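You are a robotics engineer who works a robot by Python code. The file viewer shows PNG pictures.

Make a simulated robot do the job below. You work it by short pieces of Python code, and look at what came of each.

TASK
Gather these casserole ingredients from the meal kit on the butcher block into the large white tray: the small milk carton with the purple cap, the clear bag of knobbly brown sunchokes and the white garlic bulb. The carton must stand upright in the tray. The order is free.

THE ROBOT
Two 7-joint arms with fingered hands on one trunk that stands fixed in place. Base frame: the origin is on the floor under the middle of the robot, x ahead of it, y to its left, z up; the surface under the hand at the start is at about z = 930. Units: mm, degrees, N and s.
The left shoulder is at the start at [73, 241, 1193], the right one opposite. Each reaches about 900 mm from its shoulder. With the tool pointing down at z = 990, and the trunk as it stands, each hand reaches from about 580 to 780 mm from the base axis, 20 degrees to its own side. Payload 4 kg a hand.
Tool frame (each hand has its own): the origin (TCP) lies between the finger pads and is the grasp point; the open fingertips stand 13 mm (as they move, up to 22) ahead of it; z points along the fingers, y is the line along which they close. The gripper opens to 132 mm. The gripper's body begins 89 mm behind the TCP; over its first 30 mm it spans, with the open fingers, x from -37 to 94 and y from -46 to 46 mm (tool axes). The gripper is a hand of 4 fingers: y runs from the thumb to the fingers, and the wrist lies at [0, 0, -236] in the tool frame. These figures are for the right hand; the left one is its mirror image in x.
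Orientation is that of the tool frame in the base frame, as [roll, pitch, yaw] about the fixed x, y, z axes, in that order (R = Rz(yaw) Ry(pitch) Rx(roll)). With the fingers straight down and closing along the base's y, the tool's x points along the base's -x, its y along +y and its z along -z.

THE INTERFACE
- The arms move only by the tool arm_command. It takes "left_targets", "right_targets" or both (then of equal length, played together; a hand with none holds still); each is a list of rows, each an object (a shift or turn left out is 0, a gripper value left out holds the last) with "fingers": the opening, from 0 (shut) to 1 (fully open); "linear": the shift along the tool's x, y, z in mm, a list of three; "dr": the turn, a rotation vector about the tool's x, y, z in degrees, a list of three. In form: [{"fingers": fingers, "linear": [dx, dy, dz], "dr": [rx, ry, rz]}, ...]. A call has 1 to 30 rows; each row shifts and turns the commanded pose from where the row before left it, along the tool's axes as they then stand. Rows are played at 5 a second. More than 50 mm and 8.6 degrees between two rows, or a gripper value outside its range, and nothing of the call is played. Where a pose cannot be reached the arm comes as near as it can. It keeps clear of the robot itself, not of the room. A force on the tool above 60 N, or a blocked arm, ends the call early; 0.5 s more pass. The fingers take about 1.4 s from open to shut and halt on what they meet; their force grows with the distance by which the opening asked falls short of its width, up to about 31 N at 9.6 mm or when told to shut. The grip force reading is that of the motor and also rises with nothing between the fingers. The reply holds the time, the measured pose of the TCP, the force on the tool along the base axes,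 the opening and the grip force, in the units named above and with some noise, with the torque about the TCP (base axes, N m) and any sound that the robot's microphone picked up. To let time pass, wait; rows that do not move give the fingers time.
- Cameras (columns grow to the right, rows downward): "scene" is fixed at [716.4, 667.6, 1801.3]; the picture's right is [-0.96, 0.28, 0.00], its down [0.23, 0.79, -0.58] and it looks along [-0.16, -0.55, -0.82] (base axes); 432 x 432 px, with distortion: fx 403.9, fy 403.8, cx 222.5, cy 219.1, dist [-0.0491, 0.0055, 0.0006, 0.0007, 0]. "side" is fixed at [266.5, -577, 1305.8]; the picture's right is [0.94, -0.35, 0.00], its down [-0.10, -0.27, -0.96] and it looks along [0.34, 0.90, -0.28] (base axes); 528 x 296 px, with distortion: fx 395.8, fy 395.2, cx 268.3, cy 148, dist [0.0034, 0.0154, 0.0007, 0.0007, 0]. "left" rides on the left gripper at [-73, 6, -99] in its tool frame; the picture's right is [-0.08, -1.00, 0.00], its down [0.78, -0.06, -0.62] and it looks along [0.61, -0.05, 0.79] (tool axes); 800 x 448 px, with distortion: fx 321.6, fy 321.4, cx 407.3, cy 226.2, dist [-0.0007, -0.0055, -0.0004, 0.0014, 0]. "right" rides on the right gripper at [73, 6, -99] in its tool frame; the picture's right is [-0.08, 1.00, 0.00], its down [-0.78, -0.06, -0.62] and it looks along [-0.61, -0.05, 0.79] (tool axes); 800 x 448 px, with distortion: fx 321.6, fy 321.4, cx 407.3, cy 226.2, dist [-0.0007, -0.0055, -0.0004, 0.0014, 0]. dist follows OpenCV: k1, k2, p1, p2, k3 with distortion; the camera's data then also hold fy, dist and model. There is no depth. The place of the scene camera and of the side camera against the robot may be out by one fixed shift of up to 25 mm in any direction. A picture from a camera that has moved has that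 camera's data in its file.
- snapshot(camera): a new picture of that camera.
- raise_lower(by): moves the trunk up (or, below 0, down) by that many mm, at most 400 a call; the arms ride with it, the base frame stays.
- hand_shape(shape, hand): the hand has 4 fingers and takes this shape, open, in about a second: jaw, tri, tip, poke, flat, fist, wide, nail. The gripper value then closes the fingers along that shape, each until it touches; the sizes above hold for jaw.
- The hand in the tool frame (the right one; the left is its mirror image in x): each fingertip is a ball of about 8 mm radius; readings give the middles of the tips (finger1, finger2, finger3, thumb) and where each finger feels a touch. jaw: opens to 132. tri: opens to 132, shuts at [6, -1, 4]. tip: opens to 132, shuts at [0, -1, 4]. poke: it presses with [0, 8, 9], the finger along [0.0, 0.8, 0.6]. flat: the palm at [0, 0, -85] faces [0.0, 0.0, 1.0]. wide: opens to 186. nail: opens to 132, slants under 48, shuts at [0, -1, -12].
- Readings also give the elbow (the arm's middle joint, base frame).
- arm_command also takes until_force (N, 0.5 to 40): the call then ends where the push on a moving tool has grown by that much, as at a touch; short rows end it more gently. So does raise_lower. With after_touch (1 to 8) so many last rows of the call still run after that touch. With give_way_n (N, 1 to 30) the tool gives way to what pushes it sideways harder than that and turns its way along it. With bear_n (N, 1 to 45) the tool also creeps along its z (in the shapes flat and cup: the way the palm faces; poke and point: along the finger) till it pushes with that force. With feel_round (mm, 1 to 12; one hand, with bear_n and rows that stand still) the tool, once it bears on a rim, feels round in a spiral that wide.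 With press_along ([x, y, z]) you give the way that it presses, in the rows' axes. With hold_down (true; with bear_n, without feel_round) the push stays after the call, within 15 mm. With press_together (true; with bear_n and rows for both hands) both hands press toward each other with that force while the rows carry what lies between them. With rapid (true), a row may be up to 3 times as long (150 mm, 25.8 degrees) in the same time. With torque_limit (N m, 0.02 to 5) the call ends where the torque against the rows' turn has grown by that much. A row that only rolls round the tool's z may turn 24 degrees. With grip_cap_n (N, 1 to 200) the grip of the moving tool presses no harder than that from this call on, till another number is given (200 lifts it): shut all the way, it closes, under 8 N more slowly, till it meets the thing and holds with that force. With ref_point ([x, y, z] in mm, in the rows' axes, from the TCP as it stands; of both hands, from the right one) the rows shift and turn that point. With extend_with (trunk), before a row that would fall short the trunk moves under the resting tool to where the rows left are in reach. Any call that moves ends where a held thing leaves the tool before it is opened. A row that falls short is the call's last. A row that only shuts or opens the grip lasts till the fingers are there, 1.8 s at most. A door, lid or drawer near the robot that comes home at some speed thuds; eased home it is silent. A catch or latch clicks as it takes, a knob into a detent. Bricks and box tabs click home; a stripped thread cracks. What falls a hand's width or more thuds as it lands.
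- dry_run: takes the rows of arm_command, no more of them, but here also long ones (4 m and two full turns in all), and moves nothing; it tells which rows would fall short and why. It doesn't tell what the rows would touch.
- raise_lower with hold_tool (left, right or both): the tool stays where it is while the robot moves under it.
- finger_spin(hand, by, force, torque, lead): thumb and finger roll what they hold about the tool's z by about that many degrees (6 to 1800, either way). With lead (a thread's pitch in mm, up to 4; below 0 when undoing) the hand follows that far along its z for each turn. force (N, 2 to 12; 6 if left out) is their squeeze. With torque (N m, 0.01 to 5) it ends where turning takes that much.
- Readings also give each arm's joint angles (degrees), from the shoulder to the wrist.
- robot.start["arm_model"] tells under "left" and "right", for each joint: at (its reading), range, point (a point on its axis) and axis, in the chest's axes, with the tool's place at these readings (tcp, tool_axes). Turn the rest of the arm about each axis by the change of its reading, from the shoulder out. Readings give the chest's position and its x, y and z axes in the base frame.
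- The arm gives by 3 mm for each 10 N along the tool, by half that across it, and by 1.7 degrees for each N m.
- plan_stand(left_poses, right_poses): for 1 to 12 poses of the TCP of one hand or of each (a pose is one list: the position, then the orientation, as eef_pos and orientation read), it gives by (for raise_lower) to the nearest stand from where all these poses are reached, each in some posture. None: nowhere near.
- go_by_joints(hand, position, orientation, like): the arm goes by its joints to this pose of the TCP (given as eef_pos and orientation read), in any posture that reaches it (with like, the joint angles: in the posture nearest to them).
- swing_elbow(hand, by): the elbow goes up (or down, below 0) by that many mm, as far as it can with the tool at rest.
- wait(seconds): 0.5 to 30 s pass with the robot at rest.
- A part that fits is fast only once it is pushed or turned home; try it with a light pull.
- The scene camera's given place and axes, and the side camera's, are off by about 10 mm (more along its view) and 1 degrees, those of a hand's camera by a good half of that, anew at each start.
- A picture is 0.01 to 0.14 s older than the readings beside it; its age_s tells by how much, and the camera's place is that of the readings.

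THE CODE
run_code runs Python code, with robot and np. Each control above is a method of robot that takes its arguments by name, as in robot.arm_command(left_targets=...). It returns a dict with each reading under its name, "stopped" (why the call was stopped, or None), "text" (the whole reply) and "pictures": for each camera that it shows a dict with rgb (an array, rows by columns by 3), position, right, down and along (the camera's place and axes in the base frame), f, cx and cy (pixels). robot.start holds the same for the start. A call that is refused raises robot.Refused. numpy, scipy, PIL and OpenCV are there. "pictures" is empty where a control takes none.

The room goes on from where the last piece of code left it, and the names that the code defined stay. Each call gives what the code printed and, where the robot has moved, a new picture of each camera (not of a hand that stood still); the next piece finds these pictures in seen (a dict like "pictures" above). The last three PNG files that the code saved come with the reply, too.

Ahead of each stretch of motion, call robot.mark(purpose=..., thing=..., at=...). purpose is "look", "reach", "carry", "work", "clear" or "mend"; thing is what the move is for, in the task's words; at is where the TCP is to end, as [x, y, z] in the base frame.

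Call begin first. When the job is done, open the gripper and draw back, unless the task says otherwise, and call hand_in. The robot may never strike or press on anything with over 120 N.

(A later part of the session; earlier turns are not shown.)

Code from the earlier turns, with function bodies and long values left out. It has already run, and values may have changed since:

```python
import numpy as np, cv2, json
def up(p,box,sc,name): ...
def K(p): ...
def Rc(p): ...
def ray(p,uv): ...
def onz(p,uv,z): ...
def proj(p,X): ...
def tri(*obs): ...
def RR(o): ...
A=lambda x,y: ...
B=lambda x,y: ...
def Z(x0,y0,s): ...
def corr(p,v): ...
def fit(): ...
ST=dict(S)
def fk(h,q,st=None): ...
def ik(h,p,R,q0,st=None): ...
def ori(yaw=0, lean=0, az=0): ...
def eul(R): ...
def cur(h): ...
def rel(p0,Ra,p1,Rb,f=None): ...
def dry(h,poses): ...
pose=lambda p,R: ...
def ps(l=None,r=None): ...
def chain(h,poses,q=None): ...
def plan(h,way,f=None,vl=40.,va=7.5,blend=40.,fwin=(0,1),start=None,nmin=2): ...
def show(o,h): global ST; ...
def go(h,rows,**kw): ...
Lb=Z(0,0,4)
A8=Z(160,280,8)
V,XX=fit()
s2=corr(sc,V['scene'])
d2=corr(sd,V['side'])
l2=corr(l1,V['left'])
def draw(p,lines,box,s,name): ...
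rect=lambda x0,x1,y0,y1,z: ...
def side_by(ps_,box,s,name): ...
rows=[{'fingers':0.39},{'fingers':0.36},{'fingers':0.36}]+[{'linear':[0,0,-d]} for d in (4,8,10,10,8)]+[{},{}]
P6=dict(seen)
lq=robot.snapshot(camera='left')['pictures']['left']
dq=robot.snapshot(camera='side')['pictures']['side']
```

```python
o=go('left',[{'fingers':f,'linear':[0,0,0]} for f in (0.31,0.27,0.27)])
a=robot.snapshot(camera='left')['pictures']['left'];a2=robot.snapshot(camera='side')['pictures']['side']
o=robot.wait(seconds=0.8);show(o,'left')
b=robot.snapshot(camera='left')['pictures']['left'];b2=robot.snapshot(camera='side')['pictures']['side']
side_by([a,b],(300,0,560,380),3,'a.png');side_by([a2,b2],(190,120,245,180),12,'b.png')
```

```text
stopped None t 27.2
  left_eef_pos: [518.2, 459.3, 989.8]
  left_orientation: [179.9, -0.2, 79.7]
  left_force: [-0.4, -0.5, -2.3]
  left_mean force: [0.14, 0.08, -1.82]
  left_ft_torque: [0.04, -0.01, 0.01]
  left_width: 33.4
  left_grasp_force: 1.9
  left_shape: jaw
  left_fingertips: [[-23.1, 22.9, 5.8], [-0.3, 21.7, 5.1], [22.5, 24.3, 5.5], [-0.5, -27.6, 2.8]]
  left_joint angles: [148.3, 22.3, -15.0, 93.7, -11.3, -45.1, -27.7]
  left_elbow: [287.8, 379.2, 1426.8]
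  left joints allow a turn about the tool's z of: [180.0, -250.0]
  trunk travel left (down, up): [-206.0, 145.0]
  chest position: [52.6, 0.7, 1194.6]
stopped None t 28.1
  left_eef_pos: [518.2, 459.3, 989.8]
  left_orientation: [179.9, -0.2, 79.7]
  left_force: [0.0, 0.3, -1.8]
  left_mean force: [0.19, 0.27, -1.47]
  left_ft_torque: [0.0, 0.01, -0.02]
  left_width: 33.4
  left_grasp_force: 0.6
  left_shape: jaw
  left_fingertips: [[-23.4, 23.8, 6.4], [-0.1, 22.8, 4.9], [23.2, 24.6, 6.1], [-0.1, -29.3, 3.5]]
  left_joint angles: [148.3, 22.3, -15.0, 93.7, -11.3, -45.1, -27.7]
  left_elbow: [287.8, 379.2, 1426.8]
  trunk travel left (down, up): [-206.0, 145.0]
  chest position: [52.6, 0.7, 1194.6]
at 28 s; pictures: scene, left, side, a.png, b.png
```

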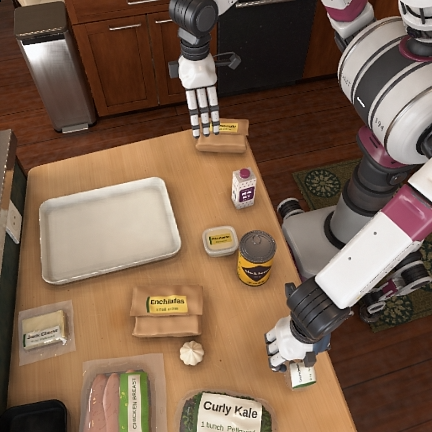

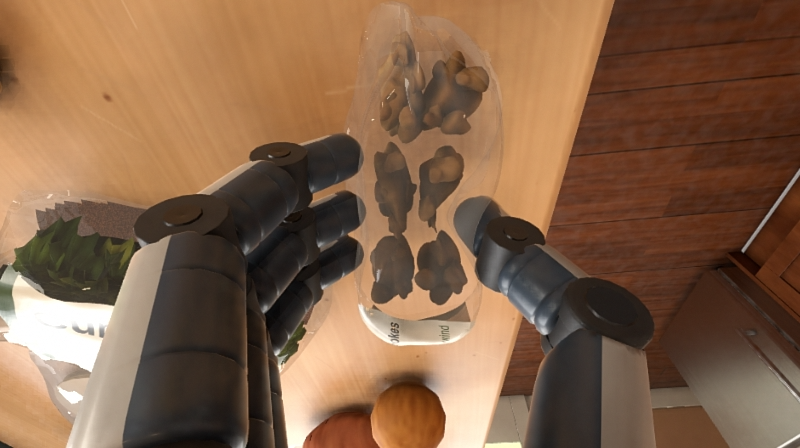

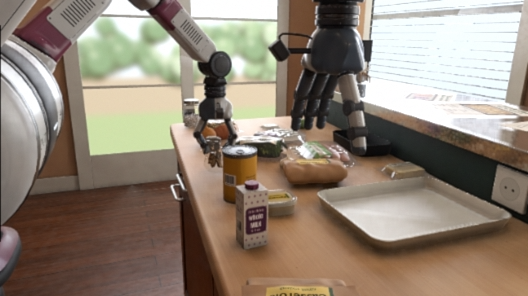

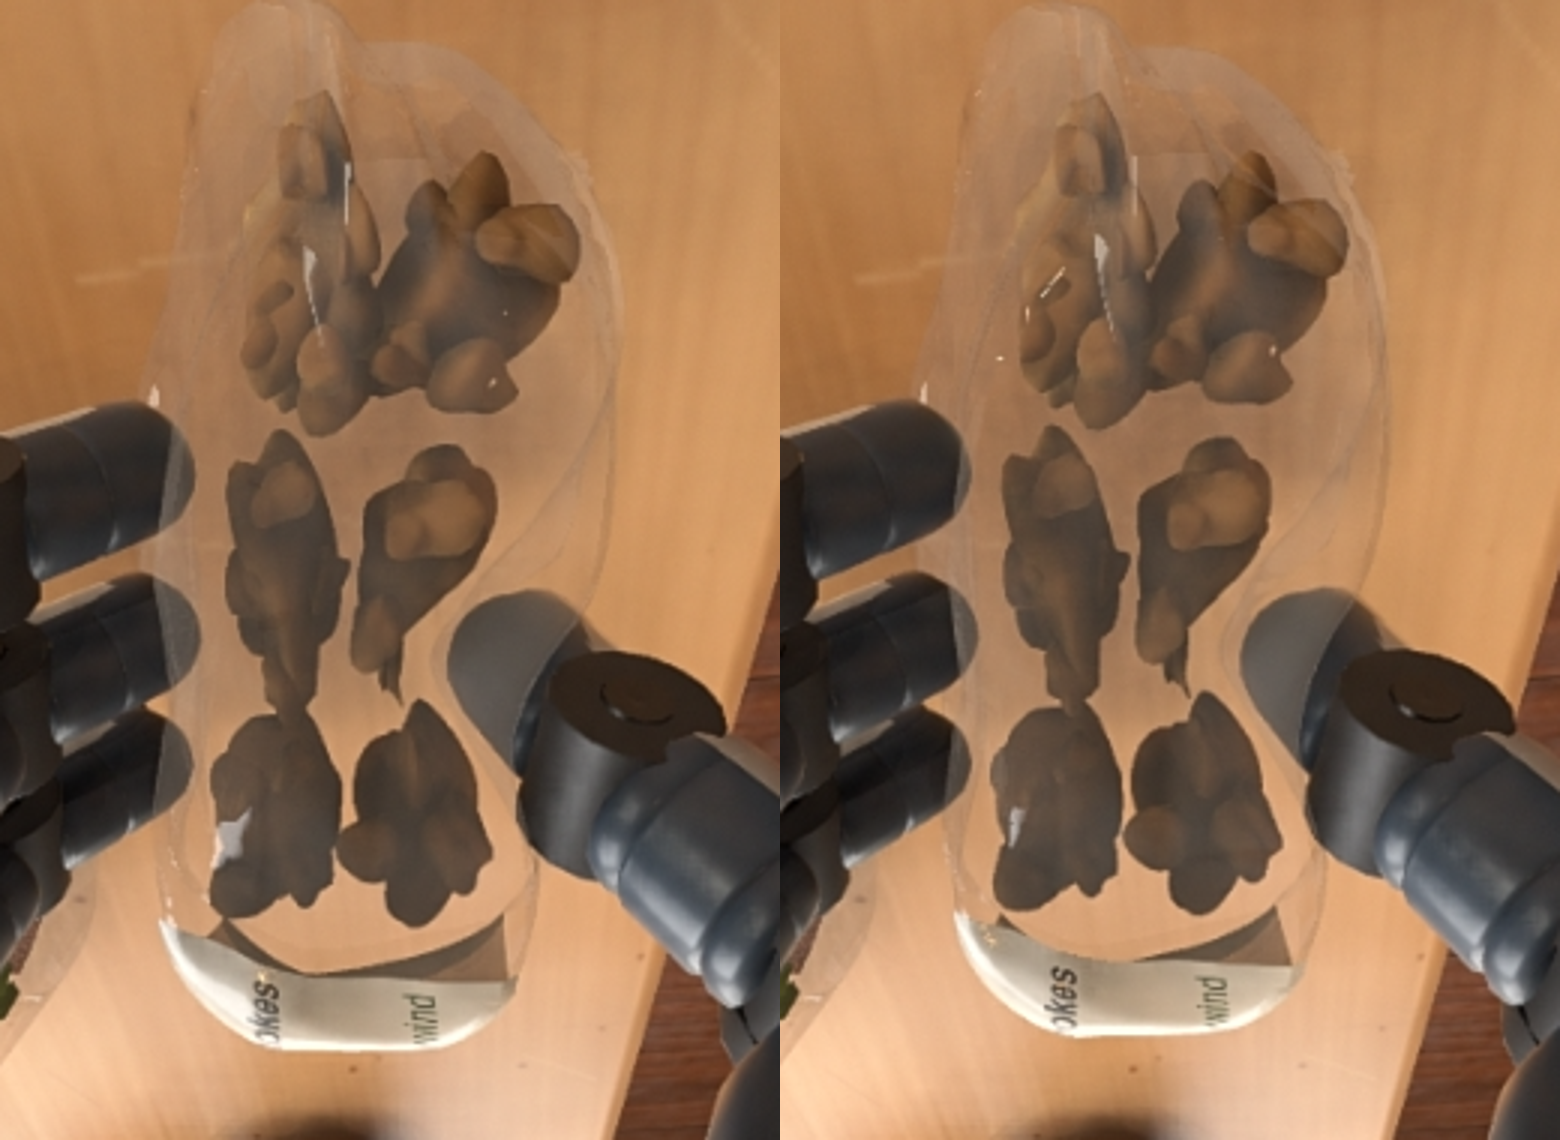

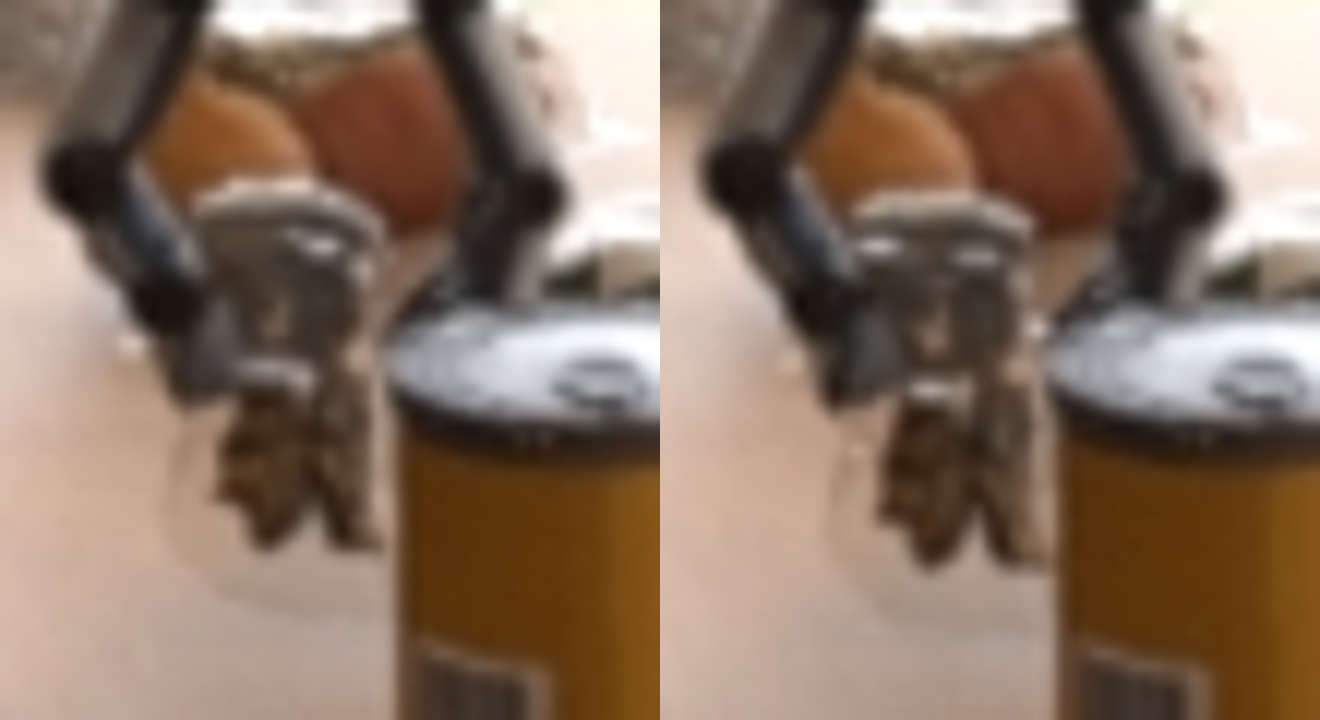

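```python
robot.mark(purpose='mend',thing='clear bag of sunchokes',at=[516,448,947])
p,R=cur('left');dz=p[2]-947.5
rows=[{'linear':[0,0,dz*.2]},{'linear':[0,0,dz*.3]},{'linear':[0,0,dz*.25],'fingers':0.38},{'linear':[-2,0,dz*.15],'fingers':0.5},{'linear':[-5,0,dz*.1],'fingers':0.56},{'linear':[-5,0,0],'fingers':0.56}]
o=go('left',rows)
```

```text
stopped None t 29.9
  left_eef_pos: [516.2, 448.6, 947.3]
  left_orientation: [180.0, -0.2, 79.9]
  left_force: [-1.1, -0.9, -0.8]
  left_ft_torque: [0.01, -0.03, 0.03]
  left_width: 74.0
  left_grasp_force: 0.2
  left_shape: jaw
  left_fingertips: [[-22.9, 45.2, 4.8], [-0.1, 45.8, 6.1], [23.2, 44.0, 6.0], [-0.6, -47.6, 3.8]]
  left_joint angles: [143.7, 22.2, -13.7, 95.6, -11.1, -39.2, -26.6]
  left_elbow: [304.5, 378.1, 1410.8]
  left joints allow a turn about the tool's z of: [180.0, -250.0]
  trunk travel left (down, up): [-206.0, 145.0]
  chest position: [52.5, 0.6, 1194.6]
at 30 s; pictures: scene, left, side
```

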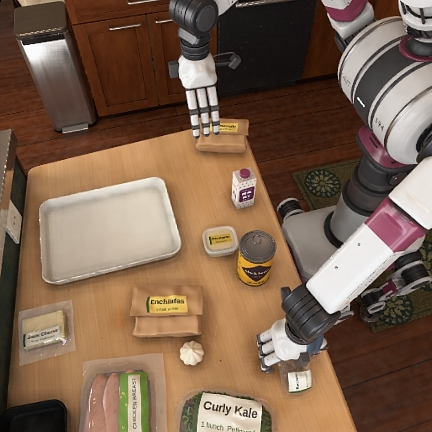

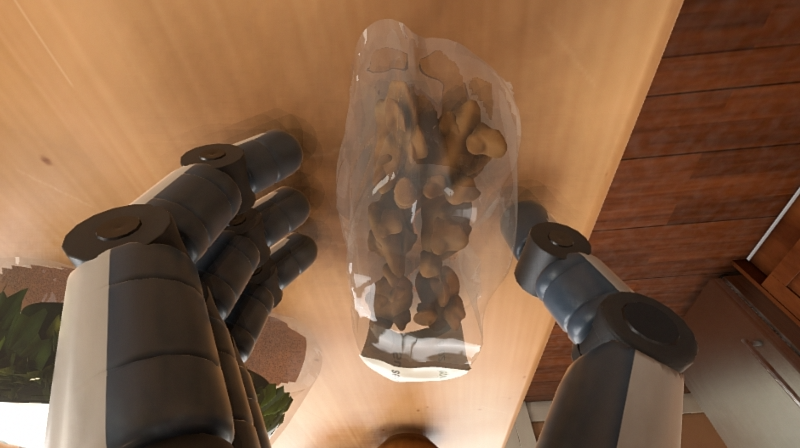

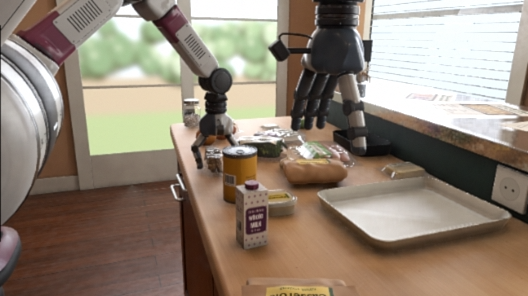

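```python
l5=corr(seen['left'],V['left'])
print([onz(l5,u,938)[:2] for u in [(385,20),(450,42)]],[onz(l5,u,955)[:2] for u in [(400,135),(465,130),(390,230),(445,230),(390,300),(438,295)]])
o=go('left',[{'fingers':f,'linear':[0,0,0]} for f in (0.49,0.42,0.36,0.30,0.25,0.20,0.17,0.17)],grip_cap_n=10)
```

```text
[array([515.4, 383.9]), array([497.6, 391.3])] [array([514.3, 410.5]), array([495.8, 411.1]), array([522.2, 444.8]), array([502.8, 447.1]), array([527.7, 482.8]), array([507.1, 482.1])]
stopped None t 35.8
  left_eef_pos: [516.3, 448.7, 947.0]
  left_orientation: [179.9, 0.0, 79.8]
  left_force: [-0.3, 0.2, -0.3]
  left_mean force: [-0.16, 0.15, 0.01]
  left_ft_torque: [-0.07, -0.03, 0.04]
  left_width: 28.7
  left_grasp_force: 10.1
  left_shape: jaw
  left_fingertips: [[-23.1, 22.1, 5.2], [0.5, 21.1, 3.6], [23.0, 22.1, 4.8], [-0.2, -18.9, 2.6]]
  left_joint angles: [143.7, 22.3, -13.7, 95.6, -11.1, -39.2, -26.7]
  left_elbow: [304.5, 378.1, 1410.8]
  left joints allow a turn about the tool's z of: [180.0, -250.0]
  trunk travel left (down, up): [-206.0, 145.0]
  chest position: [52.6, 0.7, 1194.6]
at 36 s; pictures: scene, left, side
```

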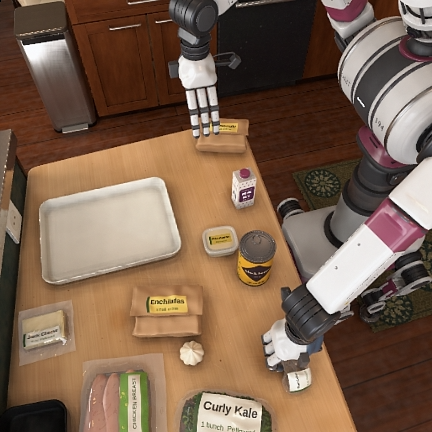

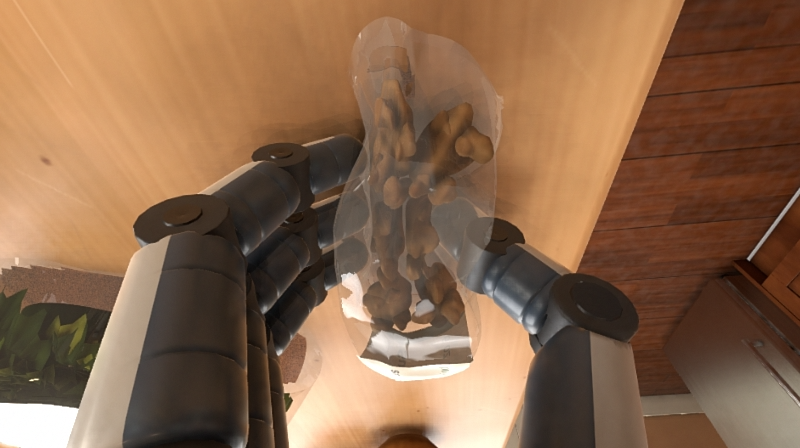

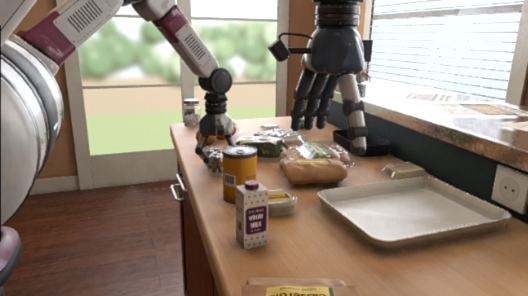

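```python
robot.mark(purpose='carry',thing='clear bag of sunchokes',at=[768,28,960])
rows,poses=plan('left',[([520,447,985],ori(-99)),([535,440,1020],ori(-95,2,-60))],vl=22,blend=20)
o=go('left',rows)
a=o['pictures']['left'] if 'left' in o['pictures'] else robot.snapshot(camera='left')['pictures']['left']
```

```text
stopped None t 37.4
  left_eef_pos: [534.9, 438.4, 1021.8]
  left_orientation: [178.9, 1.3, 84.9]
  left_force: [0.3, 0.0, -0.9]
  left_ft_torque: [-0.02, 0.02, -0.03]
  left_width: 23.7
  left_grasp_force: 3.0
  left_shape: jaw
  left_fingertips: [[-22.8, 19.6, 5.0], [0.2, 19.2, 4.7], [22.3, 20.4, 5.2], [0.0, -18.9, 2.7]]
  left_joint angles: [150.1, 19.8, -14.0, 91.4, -7.7, -49.6, -22.9]
  left_elbow: [278.1, 363.9, 1439.7]
  left joints allow a turn about the tool's z of: [180.0, -240.0]
  trunk travel left (down, up): [-206.0, 145.0]
  chest position: [52.6, 0.6, 1194.6]
at 37 s; pictures: scene, left, side
```

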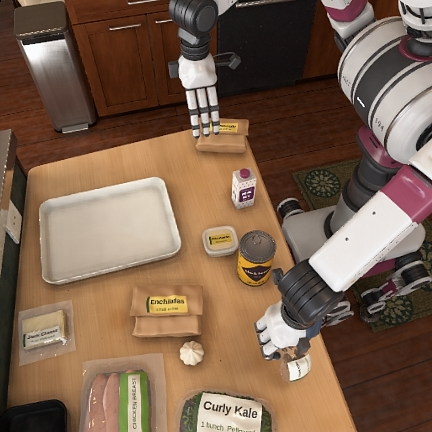

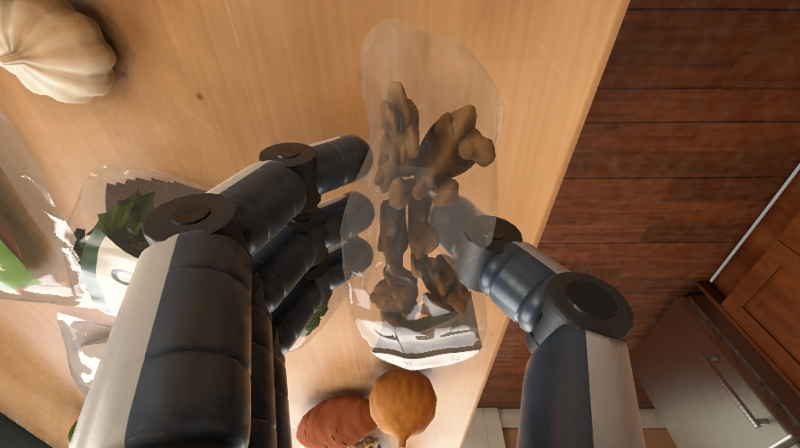

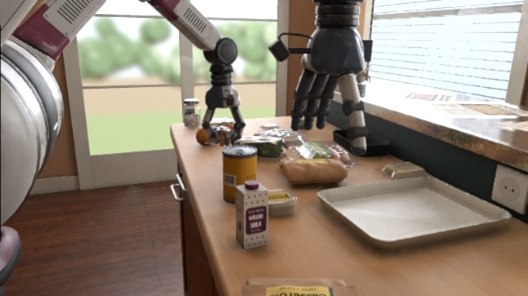

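```python
Rt=ori(-8,19,-8)
rows,poses=plan('left',[([645,365,1055],ori(-68,8,-20)),([730,180,1050],ori(-30,16,-10)),([762,32,1005],Rt)],vl=42,va=7.5,blend=70)
for r in rows: r['fingers']=0.14
t=robot.dry_run(left_targets=rows)['text'];print(len(rows),t)
if 'every row' in t: o=go('left',rows)
```

```text
15 every row is in reach
left fingertips at the last pose, as now bent (base frame): [[790.0, 52.0, 1007.0], [768.0, 54.0, 1000.0], [746.0, 56.0, 992.0], [762.0, 13.0, 1001.0]]
stopped None t 45.2
  left_eef_pos: [760.8, 31.3, 1007.8]
  left_orientation: [180.0, 19.4, 171.9]
  left_force: [0.3, 0.3, -2.1]
  left_ft_torque: [0.02, 0.02, 0.0]
  left_width: 18.7
  left_grasp_force: 1.1
  left_shape: jaw
  left_fingertips: [[-23.5, 19.3, 6.5], [-0.8, 18.1, 4.4], [23.0, 19.6, 7.0], [-0.3, -20.2, 3.9]]
  left_joint angles: [115.8, -9.6, 28.5, 38.5, -31.1, -56.8, 110.8]
  left_elbow: [396.9, 167.7, 1285.4]
  left joints allow a turn about the tool's z of: [290.0, -60.0]
  trunk travel left (down, up): [-206.0, 145.0]
  chest position: [53.2, 1.0, 1194.3]
at 45 s; pictures: scene, left, side
```

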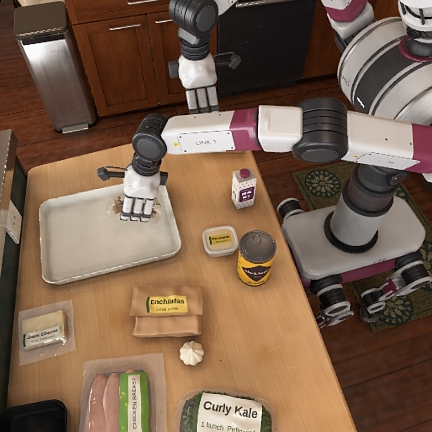

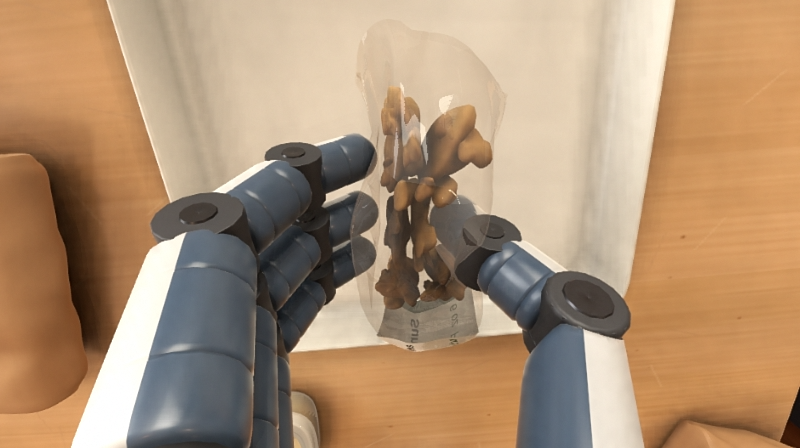

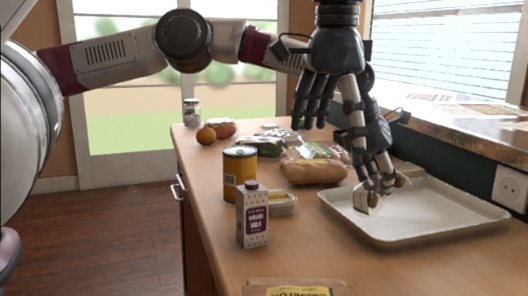

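```python
P7=dict(seen)
draw(corr(P7['side'],V['side']),[rect(685,980,-83,136,934),[[690,35,934],[840,20,934]],[[700,35,934],[700,35,1004]],[[760,30,934],[760,30,1004]]],(315,140,435,245),9,'a.png');up(P7['scene'],(85,165,185,240),9,'b.png')
```

```text
at 45 s; pictures: a.png, b.png
```

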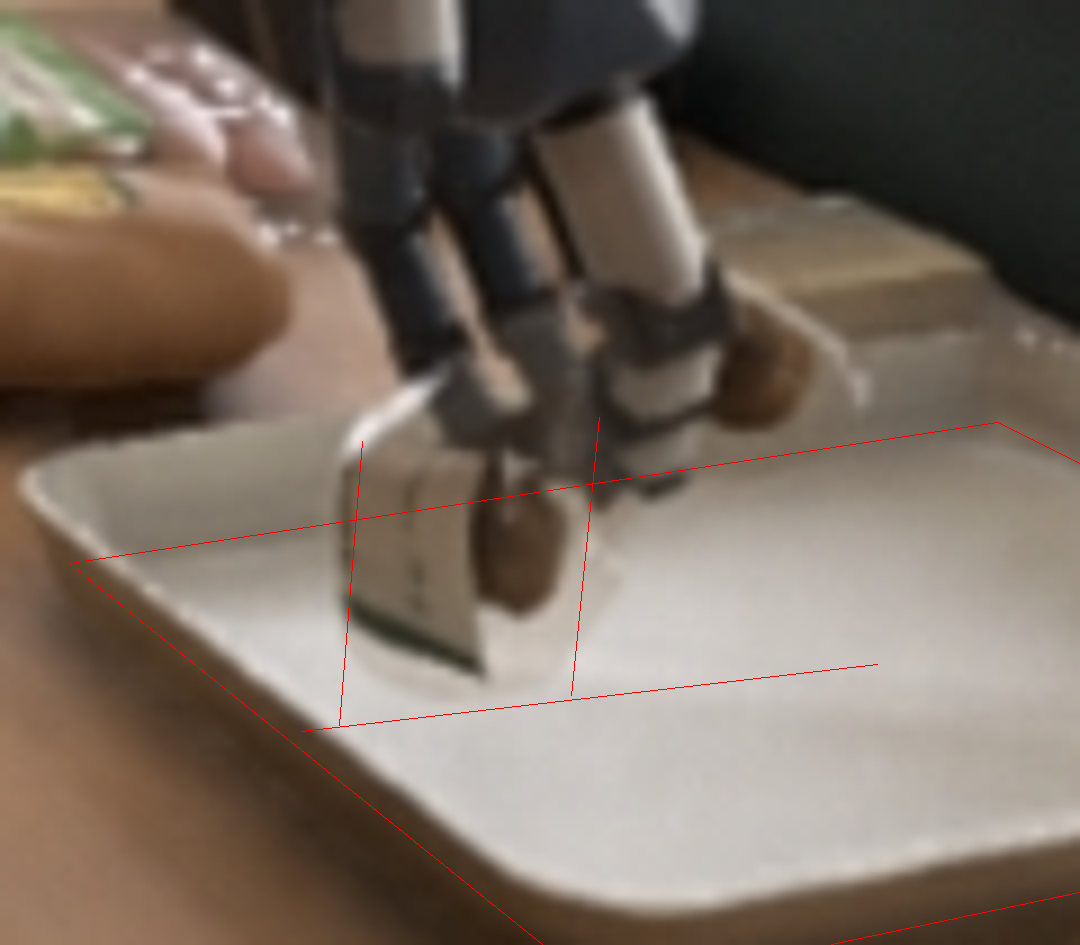

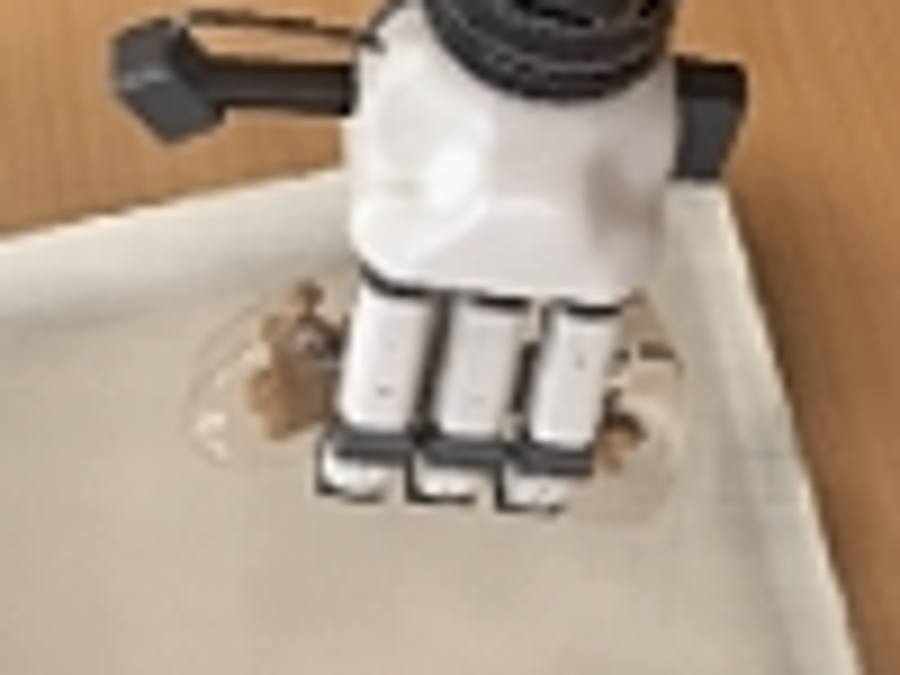

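```python
Rt=ori(-8,22,-10)
robot.mark(purpose='carry',thing='clear bag of sunchokes',at=[784,27,963])
rows,poses=plan('left',[([764,31,993],ori(-8,19.5,-8)),([784,27,963],Rt)],vl=13,blend=10)
t=robot.dry_run(left_targets=rows)['text'];print(len(rows),t)
if 'every row' in t: o=go('left',rows)
```

```text
6 every row is in reach
left fingertips at the last pose, as now bent (base frame): [[812.0, 45.0, 963.0], [790.0, 47.0, 955.0], [770.0, 51.0, 946.0], [785.0, 10.0, 957.0]]
stopped None t 47.1
  left_eef_pos: [785.2, 30.8, 960.0]
  left_orientation: [-179.1, 21.7, 172.5]
  left_force: [-0.9, 0.4, -0.6]
  left_ft_torque: [0.02, 0.07, -0.03]
  left_width: 18.8
  left_grasp_force: 1.4
  left_shape: jaw
  left_fingertips: [[-23.5, 19.3, 6.5], [-0.8, 18.1, 4.4], [22.5, 18.2, 4.9], [-0.4, -18.7, 3.7]]
  left_joint angles: [106.2, -11.7, 27.1, 27.2, -31.1, -55.1, 108.2]
  left_elbow: [403.7, 158.0, 1230.6]
  left joints allow a turn about the tool's z of: [280.0, -60.0]
  trunk travel left (down, up): [-206.0, 145.0]
  chest position: [53.2, 1.0, 1194.3]
at 47 s; pictures: scene, left, side
```

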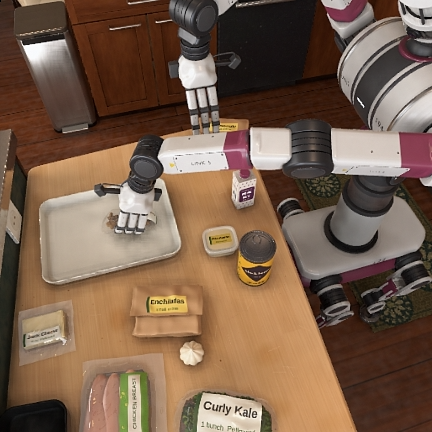

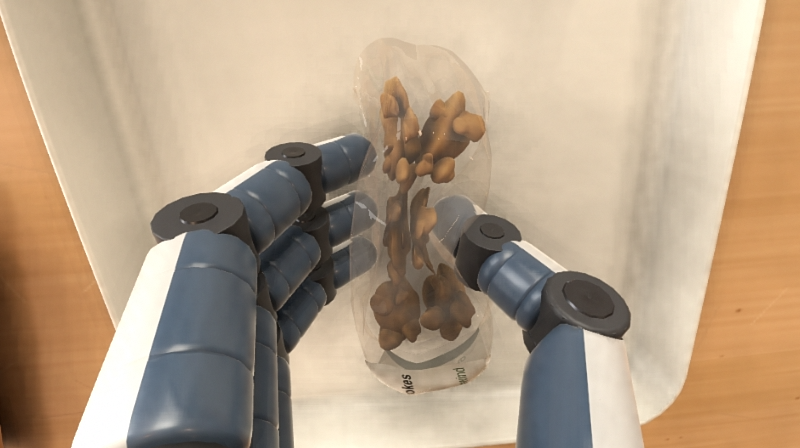

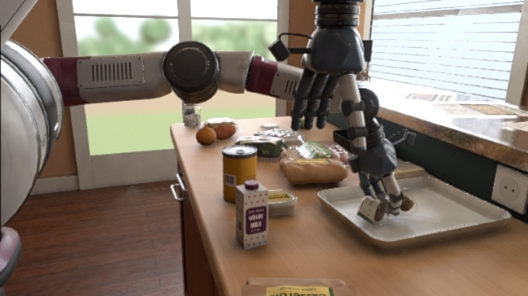

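```python
robot.mark(purpose='clear',thing='clear bag of sunchokes',at=[760,36,1040])
p,R=cur('left')
rows=[{'fingers':f,'linear':[0,0,0]} for f in (0.25,0.38,0.5,0.62,0.68)]
r2,_=plan('left',[([760,36,1040],ori(-8,20,-10))],vl=28)
t=robot.dry_run(left_targets=rows+r2)['text'];print(t)
o=go('left',rows+r2)
Pm=o['pictures']
print(o['left_force'])
```

```text
every row is in reach
left fingertips at the last pose, as now bent (base frame): [[787.0, 51.0, 1042.0], [765.0, 53.0, 1035.0], [744.0, 56.0, 1027.0], [760.0, 16.0, 1036.0]]
stopped None t 52.6
  left_eef_pos: [761.8, 35.7, 1039.3]
  left_orientation: [-179.0, 20.0, 172.5]
  left_force: [0.2, -0.3, 0.7]
  left_ft_torque: [-0.01, 0.03, -0.04]
  left_width: 86.8
  left_grasp_force: 0.1
  left_shape: jaw
  left_fingertips: [[-22.7, 52.7, 4.7], [0.1, 52.2, 5.9], [23.5, 51.9, 6.4], [0.0, -54.5, 4.7]]
  left_joint angles: [119.1, -8.9, 28.0, 39.4, -28.3, -58.0, 109.6]
  left_elbow: [393.4, 174.4, 1302.1]
  left joints allow a turn about the tool's z of: [290.0, -70.0]
  trunk travel left (down, up): [-206.0, 145.0]
  chest position: [53.3, 1.0, 1194.2]
[0.2, -0.3, 0.7]
at 53 s; pictures: scene, left, side
```

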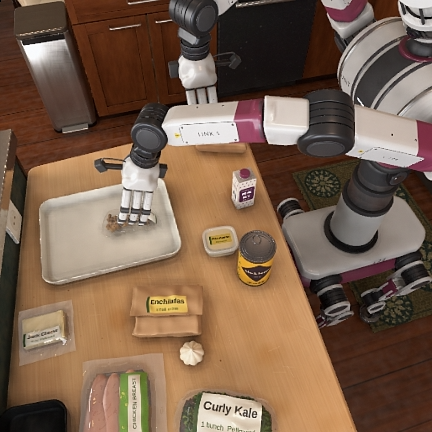

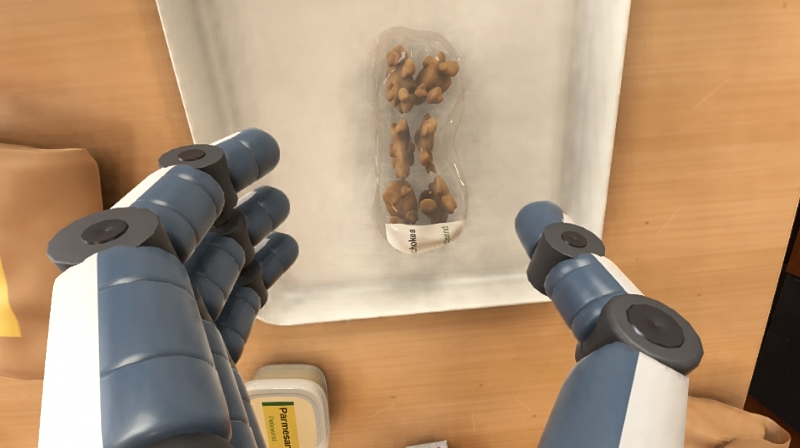

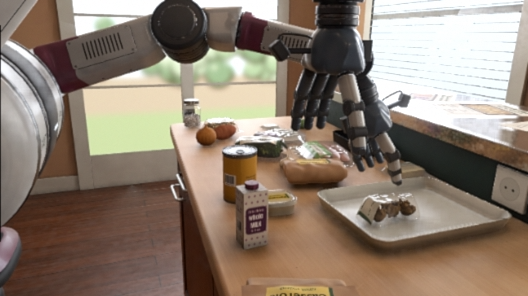

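```python
l6=corr(seen['left'],V['left'])
print('bag in tray',[onz(l6,u,945)[:2] for u in [(400,27),(376,45),(374,180),(388,240),(420,253),(466,215),(466,90),(455,45)]])
Rg=ori(-101,9,10);pg=np.array([707.5,386,954.]);pre=pg-Rg[:,2]*80
rows,poses=plan('left',[([715,220,1060],ori(-58,15,0)),(pre,Rg)],f=0.64,vl=45,va=8,blend=60)
t=robot.dry_run(left_targets=rows)['text'];print(len(rows),pre,t)
if 'every row' in t:
    robot.mark(purpose='reach',thing='white garlic bulb',at=pg.tolist())
    o=go('left',rows)
```

```text
bag in tray [array([848.9,  30.3]), array([840.7,  45.1]), array([762.2,  55. ]), array([719.3,  50. ]), array([707.2,  28.2]), array([732.3,  -5.4]), array([812.4,  -7.2]), array([837.4,  -1.2])]
14 [ 695.2  383.8 1033. ] every row is in reach
left fingertips at the last pose, as now bent (base frame): [[743.0, 351.0, 1036.0], [748.0, 373.0, 1037.0], [752.0, 396.0, 1038.0], [645.0, 394.0, 1023.0]]
stopped None t 56.5
  left_eef_pos: [696.6, 380.3, 1036.0]
  left_orientation: [171.9, -3.4, 78.9]
  left_force: [-0.2, -0.6, 0.0]
  left_ft_torque: [0.01, -0.03, 0.01]
  left_width: 85.6
  left_grasp_force: 0.1
  left_shape: jaw
  left_fingertips: [[-23.2, 51.4, 5.2], [0.0, 50.4, 5.7], [23.2, 49.8, 6.1], [0.4, -51.5, 4.1]]
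  left_joint angles: [126.6, 31.0, 35.8, 58.4, -50.8, -68.6, -1.1]
  left_elbow: [346.1, 402.0, 1322.4]
  left joints allow a turn about the tool's z of: [170.0, -210.0]
  trunk travel left (down, up): [-206.0, 145.0]
  chest position: [54.2, -0.5, 1188.2]
at 57 s; pictures: scene, left, side
```

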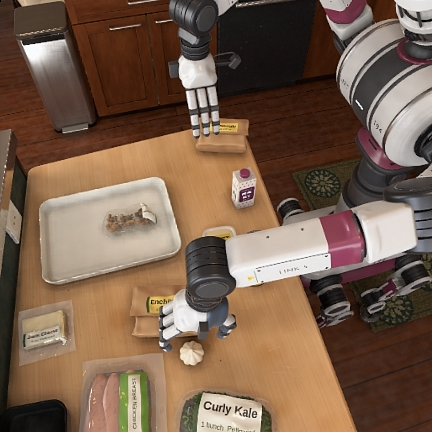

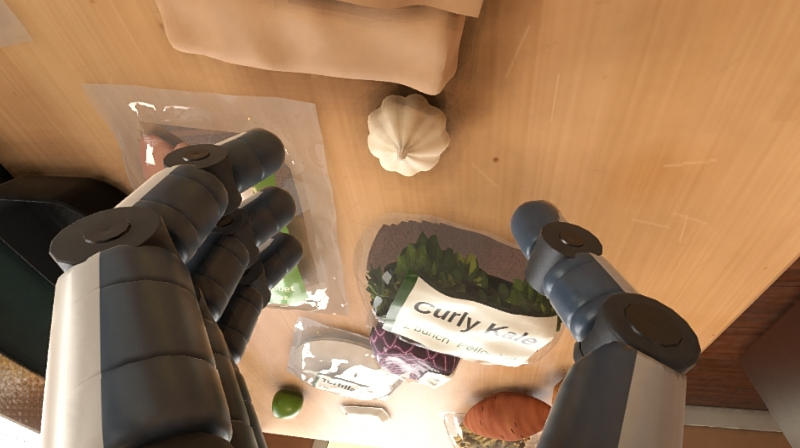

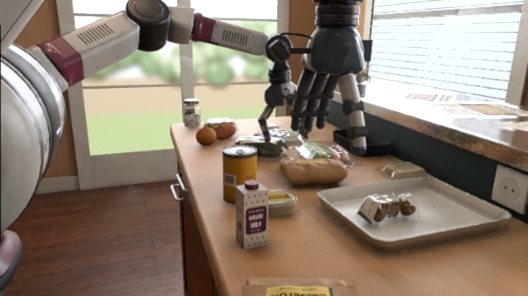

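```python
P8=dict(seen);l7=corr(P8['left'],V['left'])
print(robot.dry_run(left_targets=[{'linear':[0,0,0]}])['text'])
p,R=cur('left');print(np.array(ST['left_fingertips'])@R.T+p)
print('tip',tri((l7,(402,155)),(l2,Lb(338,576)),(s2,A8(250,560))))
print('outline',[onz(l7,u,950)[:2] for u in [(367,135),(450,135),(408,94),(408,176)]])
print('spot',onz(l7,(495,159.5),930.5),XX['tab_spot'])
print('ench',[onz(l7,u,955)[:2] for u in [(435,95),(400,84),(340,75),(280,71)]])
up(l7,(320,50,500,200),6,'a.png')
```

```text
every row is in reach
left fingertips at the last pose, as now bent (base frame): [[742.0, 351.0, 1036.0], [746.0, 374.0, 1036.0], [750.0, 396.0, 1038.0], [647.0, 394.0, 1024.0]]
[[ 742.8  347.5 1036.7]
 [ 746.3  370.5 1037.5]
 [ 750.3  393.3 1038.4]
 [ 647.3  391.1 1024.7]]
tip (array([708. , 386. , 972.6]), [0.4, 1.0, 0.8])
outline [array([732. , 383.1]), array([682.5, 386.9]), array([704. , 361.5]), array([710.8, 413. ])]
spot [654.8 415.3 930.5] [654.  413.7 930.7]
ench [array([689. , 361.8]), array([706.6, 354.5]), array([737.6, 347. ]), array([770. , 341.7])]
at 57 s; pictures: scene, side, a.png
```

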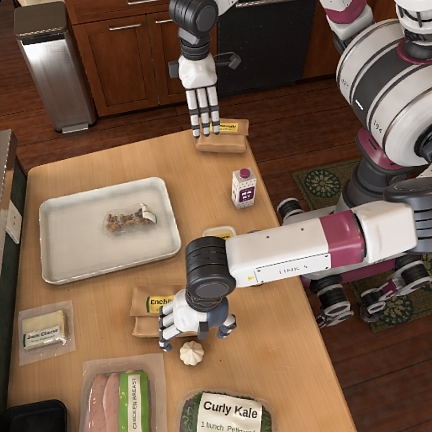

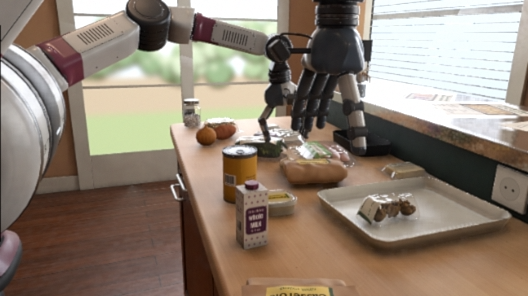

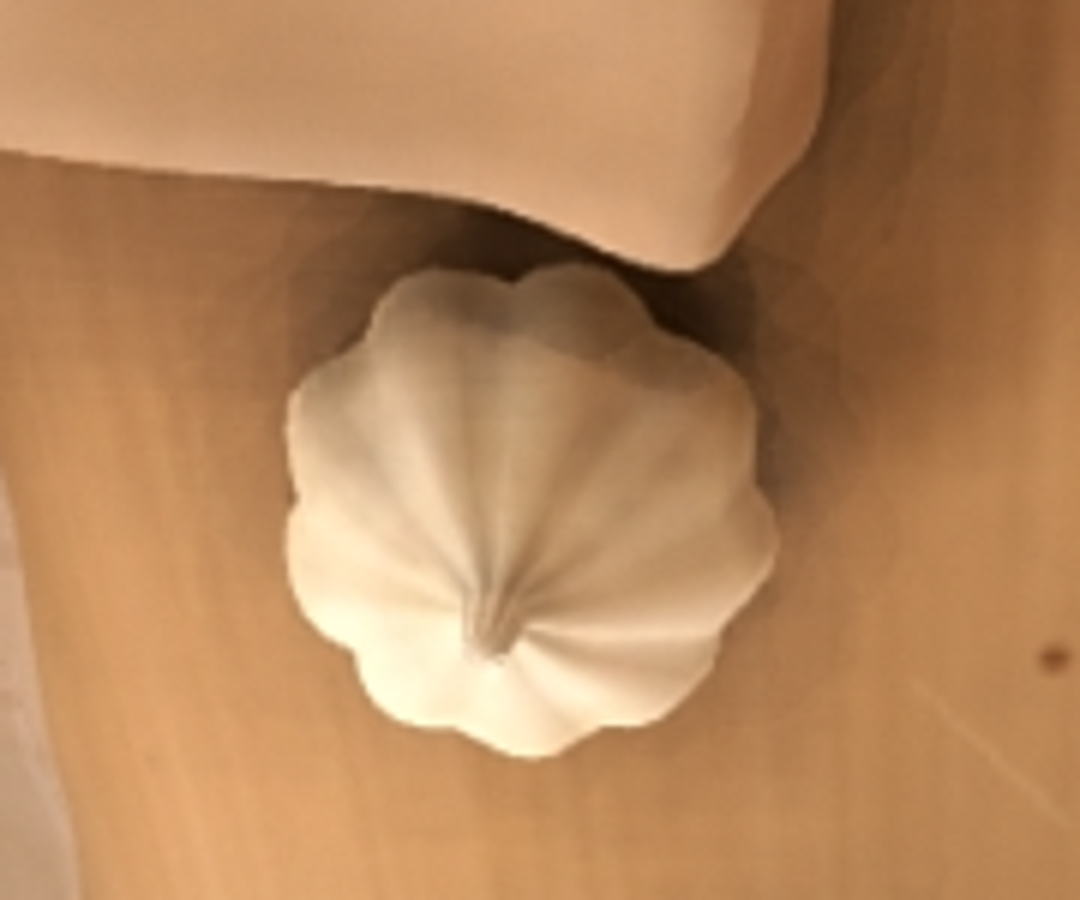

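```python
import re,ast
def cmdpose(h):
    t=robot.dry_run(**{h+'_targets':[{'linear':[0,0,0]}]})['text']
    T=np.array(ast.literal_eval(t[t.index('[['):t.index(']]')+2]))
    p,R=cur(h);d=(T-(np.array(ST[h+'_fingertips'])@R.T+p)).mean(0)
    return (p+d if np.linalg.norm(d)<8 else p),R
Rg=ori(-96,6,8);pg=np.array([707.2,387.5,953.])
st=cmdpose('left');print(st[0])
rows,poses=plan('left',[([703,387.5,990],ori(-96,7,8)),(pg,Rg)],f=0.58,vl=22,blend=20,start=st,fwin=(0,.6))
t=robot.dry_run(left_targets=rows)['text'];print(len(rows),t)
if 'every row' in t:
    robot.mark(purpose='reach',thing='white garlic bulb',at=pg.tolist())
    o=go('left',rows)
    if not o['stopped'] and np.linalg.norm(np.array(o['left_eef_pos'])-pg)<4.5 and np.linalg.norm(o['left_force'])<3:
        o=go('left',[{'fingers':f,'linear':[0,0,0]} for f in (0.5,0.43,0.36,0.3,0.25,0.25)],grip_cap_n=12)
```

```text
[ 696.2  383.5 1035.2]
6 every row is in reach
left fingertips at the last pose, as now bent (base frame): [[756.0, 359.0, 953.0], [758.0, 382.0, 952.0], [760.0, 405.0, 953.0], [657.0, 393.0, 943.0]]
stopped None t 58.1
  left_eef_pos: [708.1, 386.8, 954.8]
  left_orientation: [173.7, -1.4, 84.2]
  left_force: [-0.5, -0.5, 1.2]
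  left_ft_torque: [-0.01, -0.01, 0.0]
  left_width: 76.7
  left_grasp_force: 0.0
  left_shape: jaw
  left_fingertips: [[-23.0, 45.4, 4.2], [-0.3, 47.4, 5.3], [21.9, 45.6, 4.9], [-0.1, -48.5, 3.9]]
  left_joint angles: [116.2, 28.6, 35.1, 50.7, -47.2, -64.9, 0.0]
  left_elbow: [373.6, 391.2, 1270.9]
  left joints allow a turn about the tool's z of: [170.0, -200.0]
  trunk travel left (down, up): [-200.0, 151.0]
  chest position: [54.5, -0.5, 1188.1]
stopped None t 61.0
  left_eef_pos: [707.3, 387.6, 956.4]
  left_orientation: [173.5, -1.6, 84.1]
  left_force: [-0.1, 0.2, 3.7]
  left_mean force: [-0.05, -0.05, 0.4]
  left_ft_torque: [0.04, -0.05, -0.01]
  left_width: 38.8
  left_grasp_force: 11.7
  left_shape: jaw
  left_fingertips: [[-22.4, 25.2, 3.5], [0.1, 33.6, 6.6], [23.1, 25.4, 3.8], [0.4, -26.9, 2.5]]
  left_touch: [[-20.0, 20.4, 8.2], [1.4, 28.8, 8.5], [18.5, 21.0, 8.6], [-0.4, -19.9, 4.3]]
  left_joint angles: [116.3, 28.7, 35.1, 50.9, -47.3, -64.8, 0.0]
  left_elbow: [373.9, 391.7, 1274.3]
  left joints allow a turn about the tool's z of: [170.0, -200.0]
  trunk travel left (down, up): [-200.0, 151.0]
  chest position: [54.2, -0.6, 1188.2]
at 61 s; pictures: scene, left, side
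```

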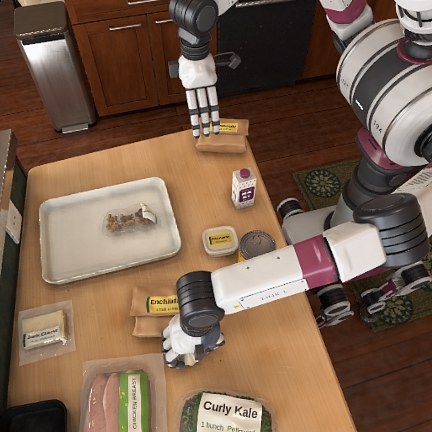

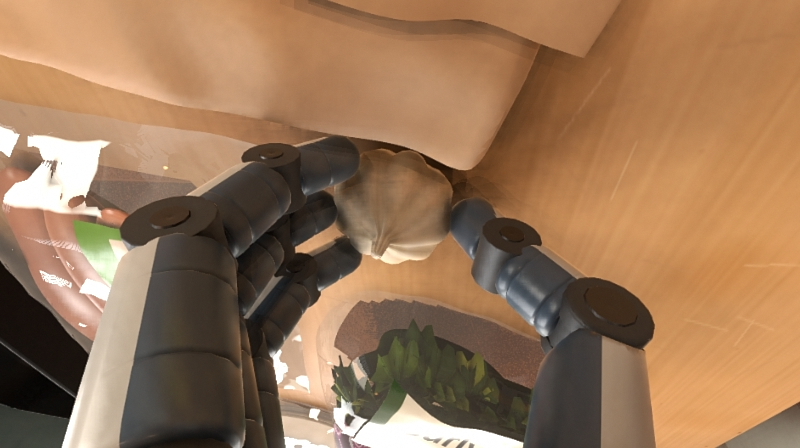

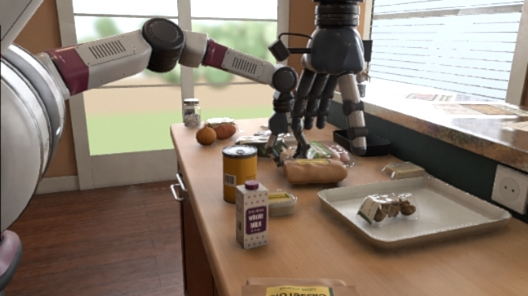

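```python
robot.mark(purpose='reach',thing='white garlic bulb',at=[709.5,387.5,948])
st=cmdpose('left');print(st[0])
r2,_=plan('left',[([709.5,387.8,947.5],ori(-96,3,8))],start=st,vl=8,va=4)
for r in r2:r['fingers']=0.45
rows=[{'fingers':0.42,'linear':[0,0,0]}]+r2+[{'fingers':f,'linear':[0,0,0]} for f in (0.38,0.31,0.25,0.25)]
t=robot.dry_run(left_targets=rows)['text'];print(len(rows),t)
if 'every row' in t: o=go('left',rows,grip_cap_n=12)
```

```text
[707.6 387.1 952.4]
8 every row is in reach
left fingertips at the last pose, as now bent (base frame): [[732.0, 363.0, 945.0], [744.0, 385.0, 943.0], [737.0, 409.0, 945.0], [683.0, 391.0, 944.0]]
stopped None t 65.1
  left_eef_pos: [708.6, 388.4, 948.1]
  left_orientation: [177.3, -0.4, 84.1]
  left_force: [-0.1, -0.9, 2.0]
  left_mean force: [0.07, -0.03, 0.5]
  left_ft_torque: [-0.03, -0.04, -0.04]
  left_width: 40.0
  left_grasp_force: 12.2
  left_shape: jaw
  left_fingertips: [[-23.2, 24.9, 4.8], [0.0, 33.6, 6.2], [22.7, 24.3, 3.4], [0.2, -28.2, 3.0]]
  left_touch: [[-18.5, 20.0, 4.7], [1.1, 27.7, 4.7], [18.3, 20.2, 3.7], [-1.1, -20.8, 3.5]]
  left_joint angles: [111.5, 25.9, 36.7, 41.0, -44.3, -71.4, -4.6]
  left_elbow: [385.1, 372.3, 1251.7]
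  left joints allow a turn about the tool's z of: [170.0, -190.0]
  trunk travel left (down, up): [-200.0, 151.0]
  chest position: [54.2, -0.7, 1188.2]
at 65 s; pictures: scene, left, side
```

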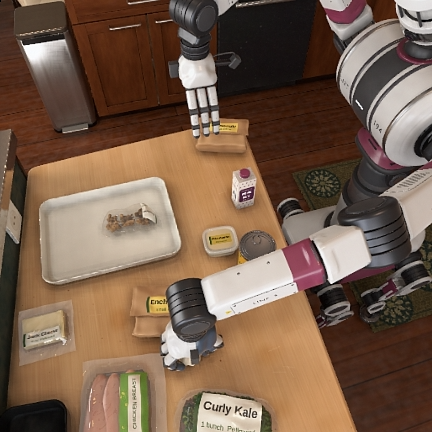

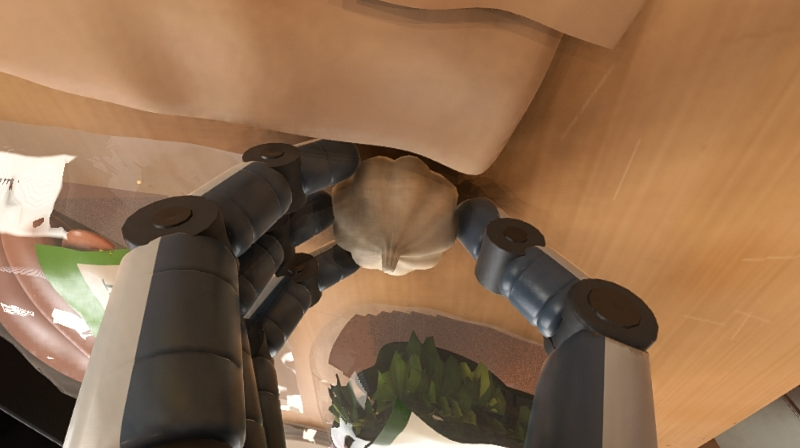

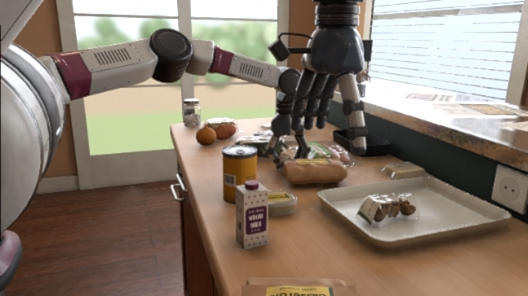

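```python
Rt=ori(-92,12,-10);pt=np.array([745,97,962.])
st=cmdpose('left')
rows,poses=plan('left',[([704,393,1030],ori(-96,7,5)),([738,102,1032],ori(-92,13,-10)),(pt,Rt)],start=st,vl=36,blend=45)
t=robot.dry_run(left_targets=rows)['text'];print(len(rows),t);print(np.array([p for p,_ in poses]))
if 'every row' in t:
    robot.mark(purpose='carry',thing='white garlic bulb',at=[745,97,951])
    o=go('left',rows)
```

```text
14 every row is in reach
left fingertips at the last pose, as now bent (base frame): [[769.0, 73.0, 962.0], [778.0, 95.0, 962.0], [770.0, 119.0, 962.0], [718.0, 98.0, 953.0]]
[[ 708.5  389.3  962. ]
 [ 706.7  390.4  990.3]
 [ 706.2  381.3 1015.7]
 [ 708.1  359.1 1028.7]
 [ 711.9  325.  1030.5]
 [ 716.1  289.2 1030.7]
 [ 720.3  253.5 1031. ]
 [ 724.5  217.8 1031.2]
 [ 728.6  182.  1031.4]
 [ 732.8  146.3 1031.7]
 [ 736.9  118.6 1023.3]
 [ 740.7  102.2 1002.5]
 [ 743.6   98.   976.3]
 [ 745.    97.   962. ]]
stopped None t 68.4
  left_eef_pos: [742.3, 96.7, 963.5]
  left_orientation: [168.3, 1.5, 87.5]
  left_force: [0.0, 0.2, 0.1]
  left_ft_torque: [0.06, 0.03, 0.0]
  left_width: 39.9
  left_grasp_force: 11.6
  left_shape: jaw
  left_fingertips: [[-23.2, 24.9, 4.8], [0.0, 33.6, 6.2], [22.7, 24.3, 3.4], [0.2, -28.2, 3.0]]
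  left_touch: [[-19.0, 19.6, 4.2], [0.9, 28.2, 5.1], [17.5, 19.6, 4.0], [-0.8, -21.3, 2.5]]
  left_joint angles: [113.1, 1.2, 39.8, 44.8, -44.3, -61.3, 26.6]
  left_elbow: [410.7, 230.0, 1264.1]
  left joints allow a turn about the tool's z of: [200.0, -160.0]
  trunk travel left (down, up): [-200.0, 151.0]
  chest position: [55.9, -0.1, 1187.2]
at 68 s; pictures: scene, left, side
```

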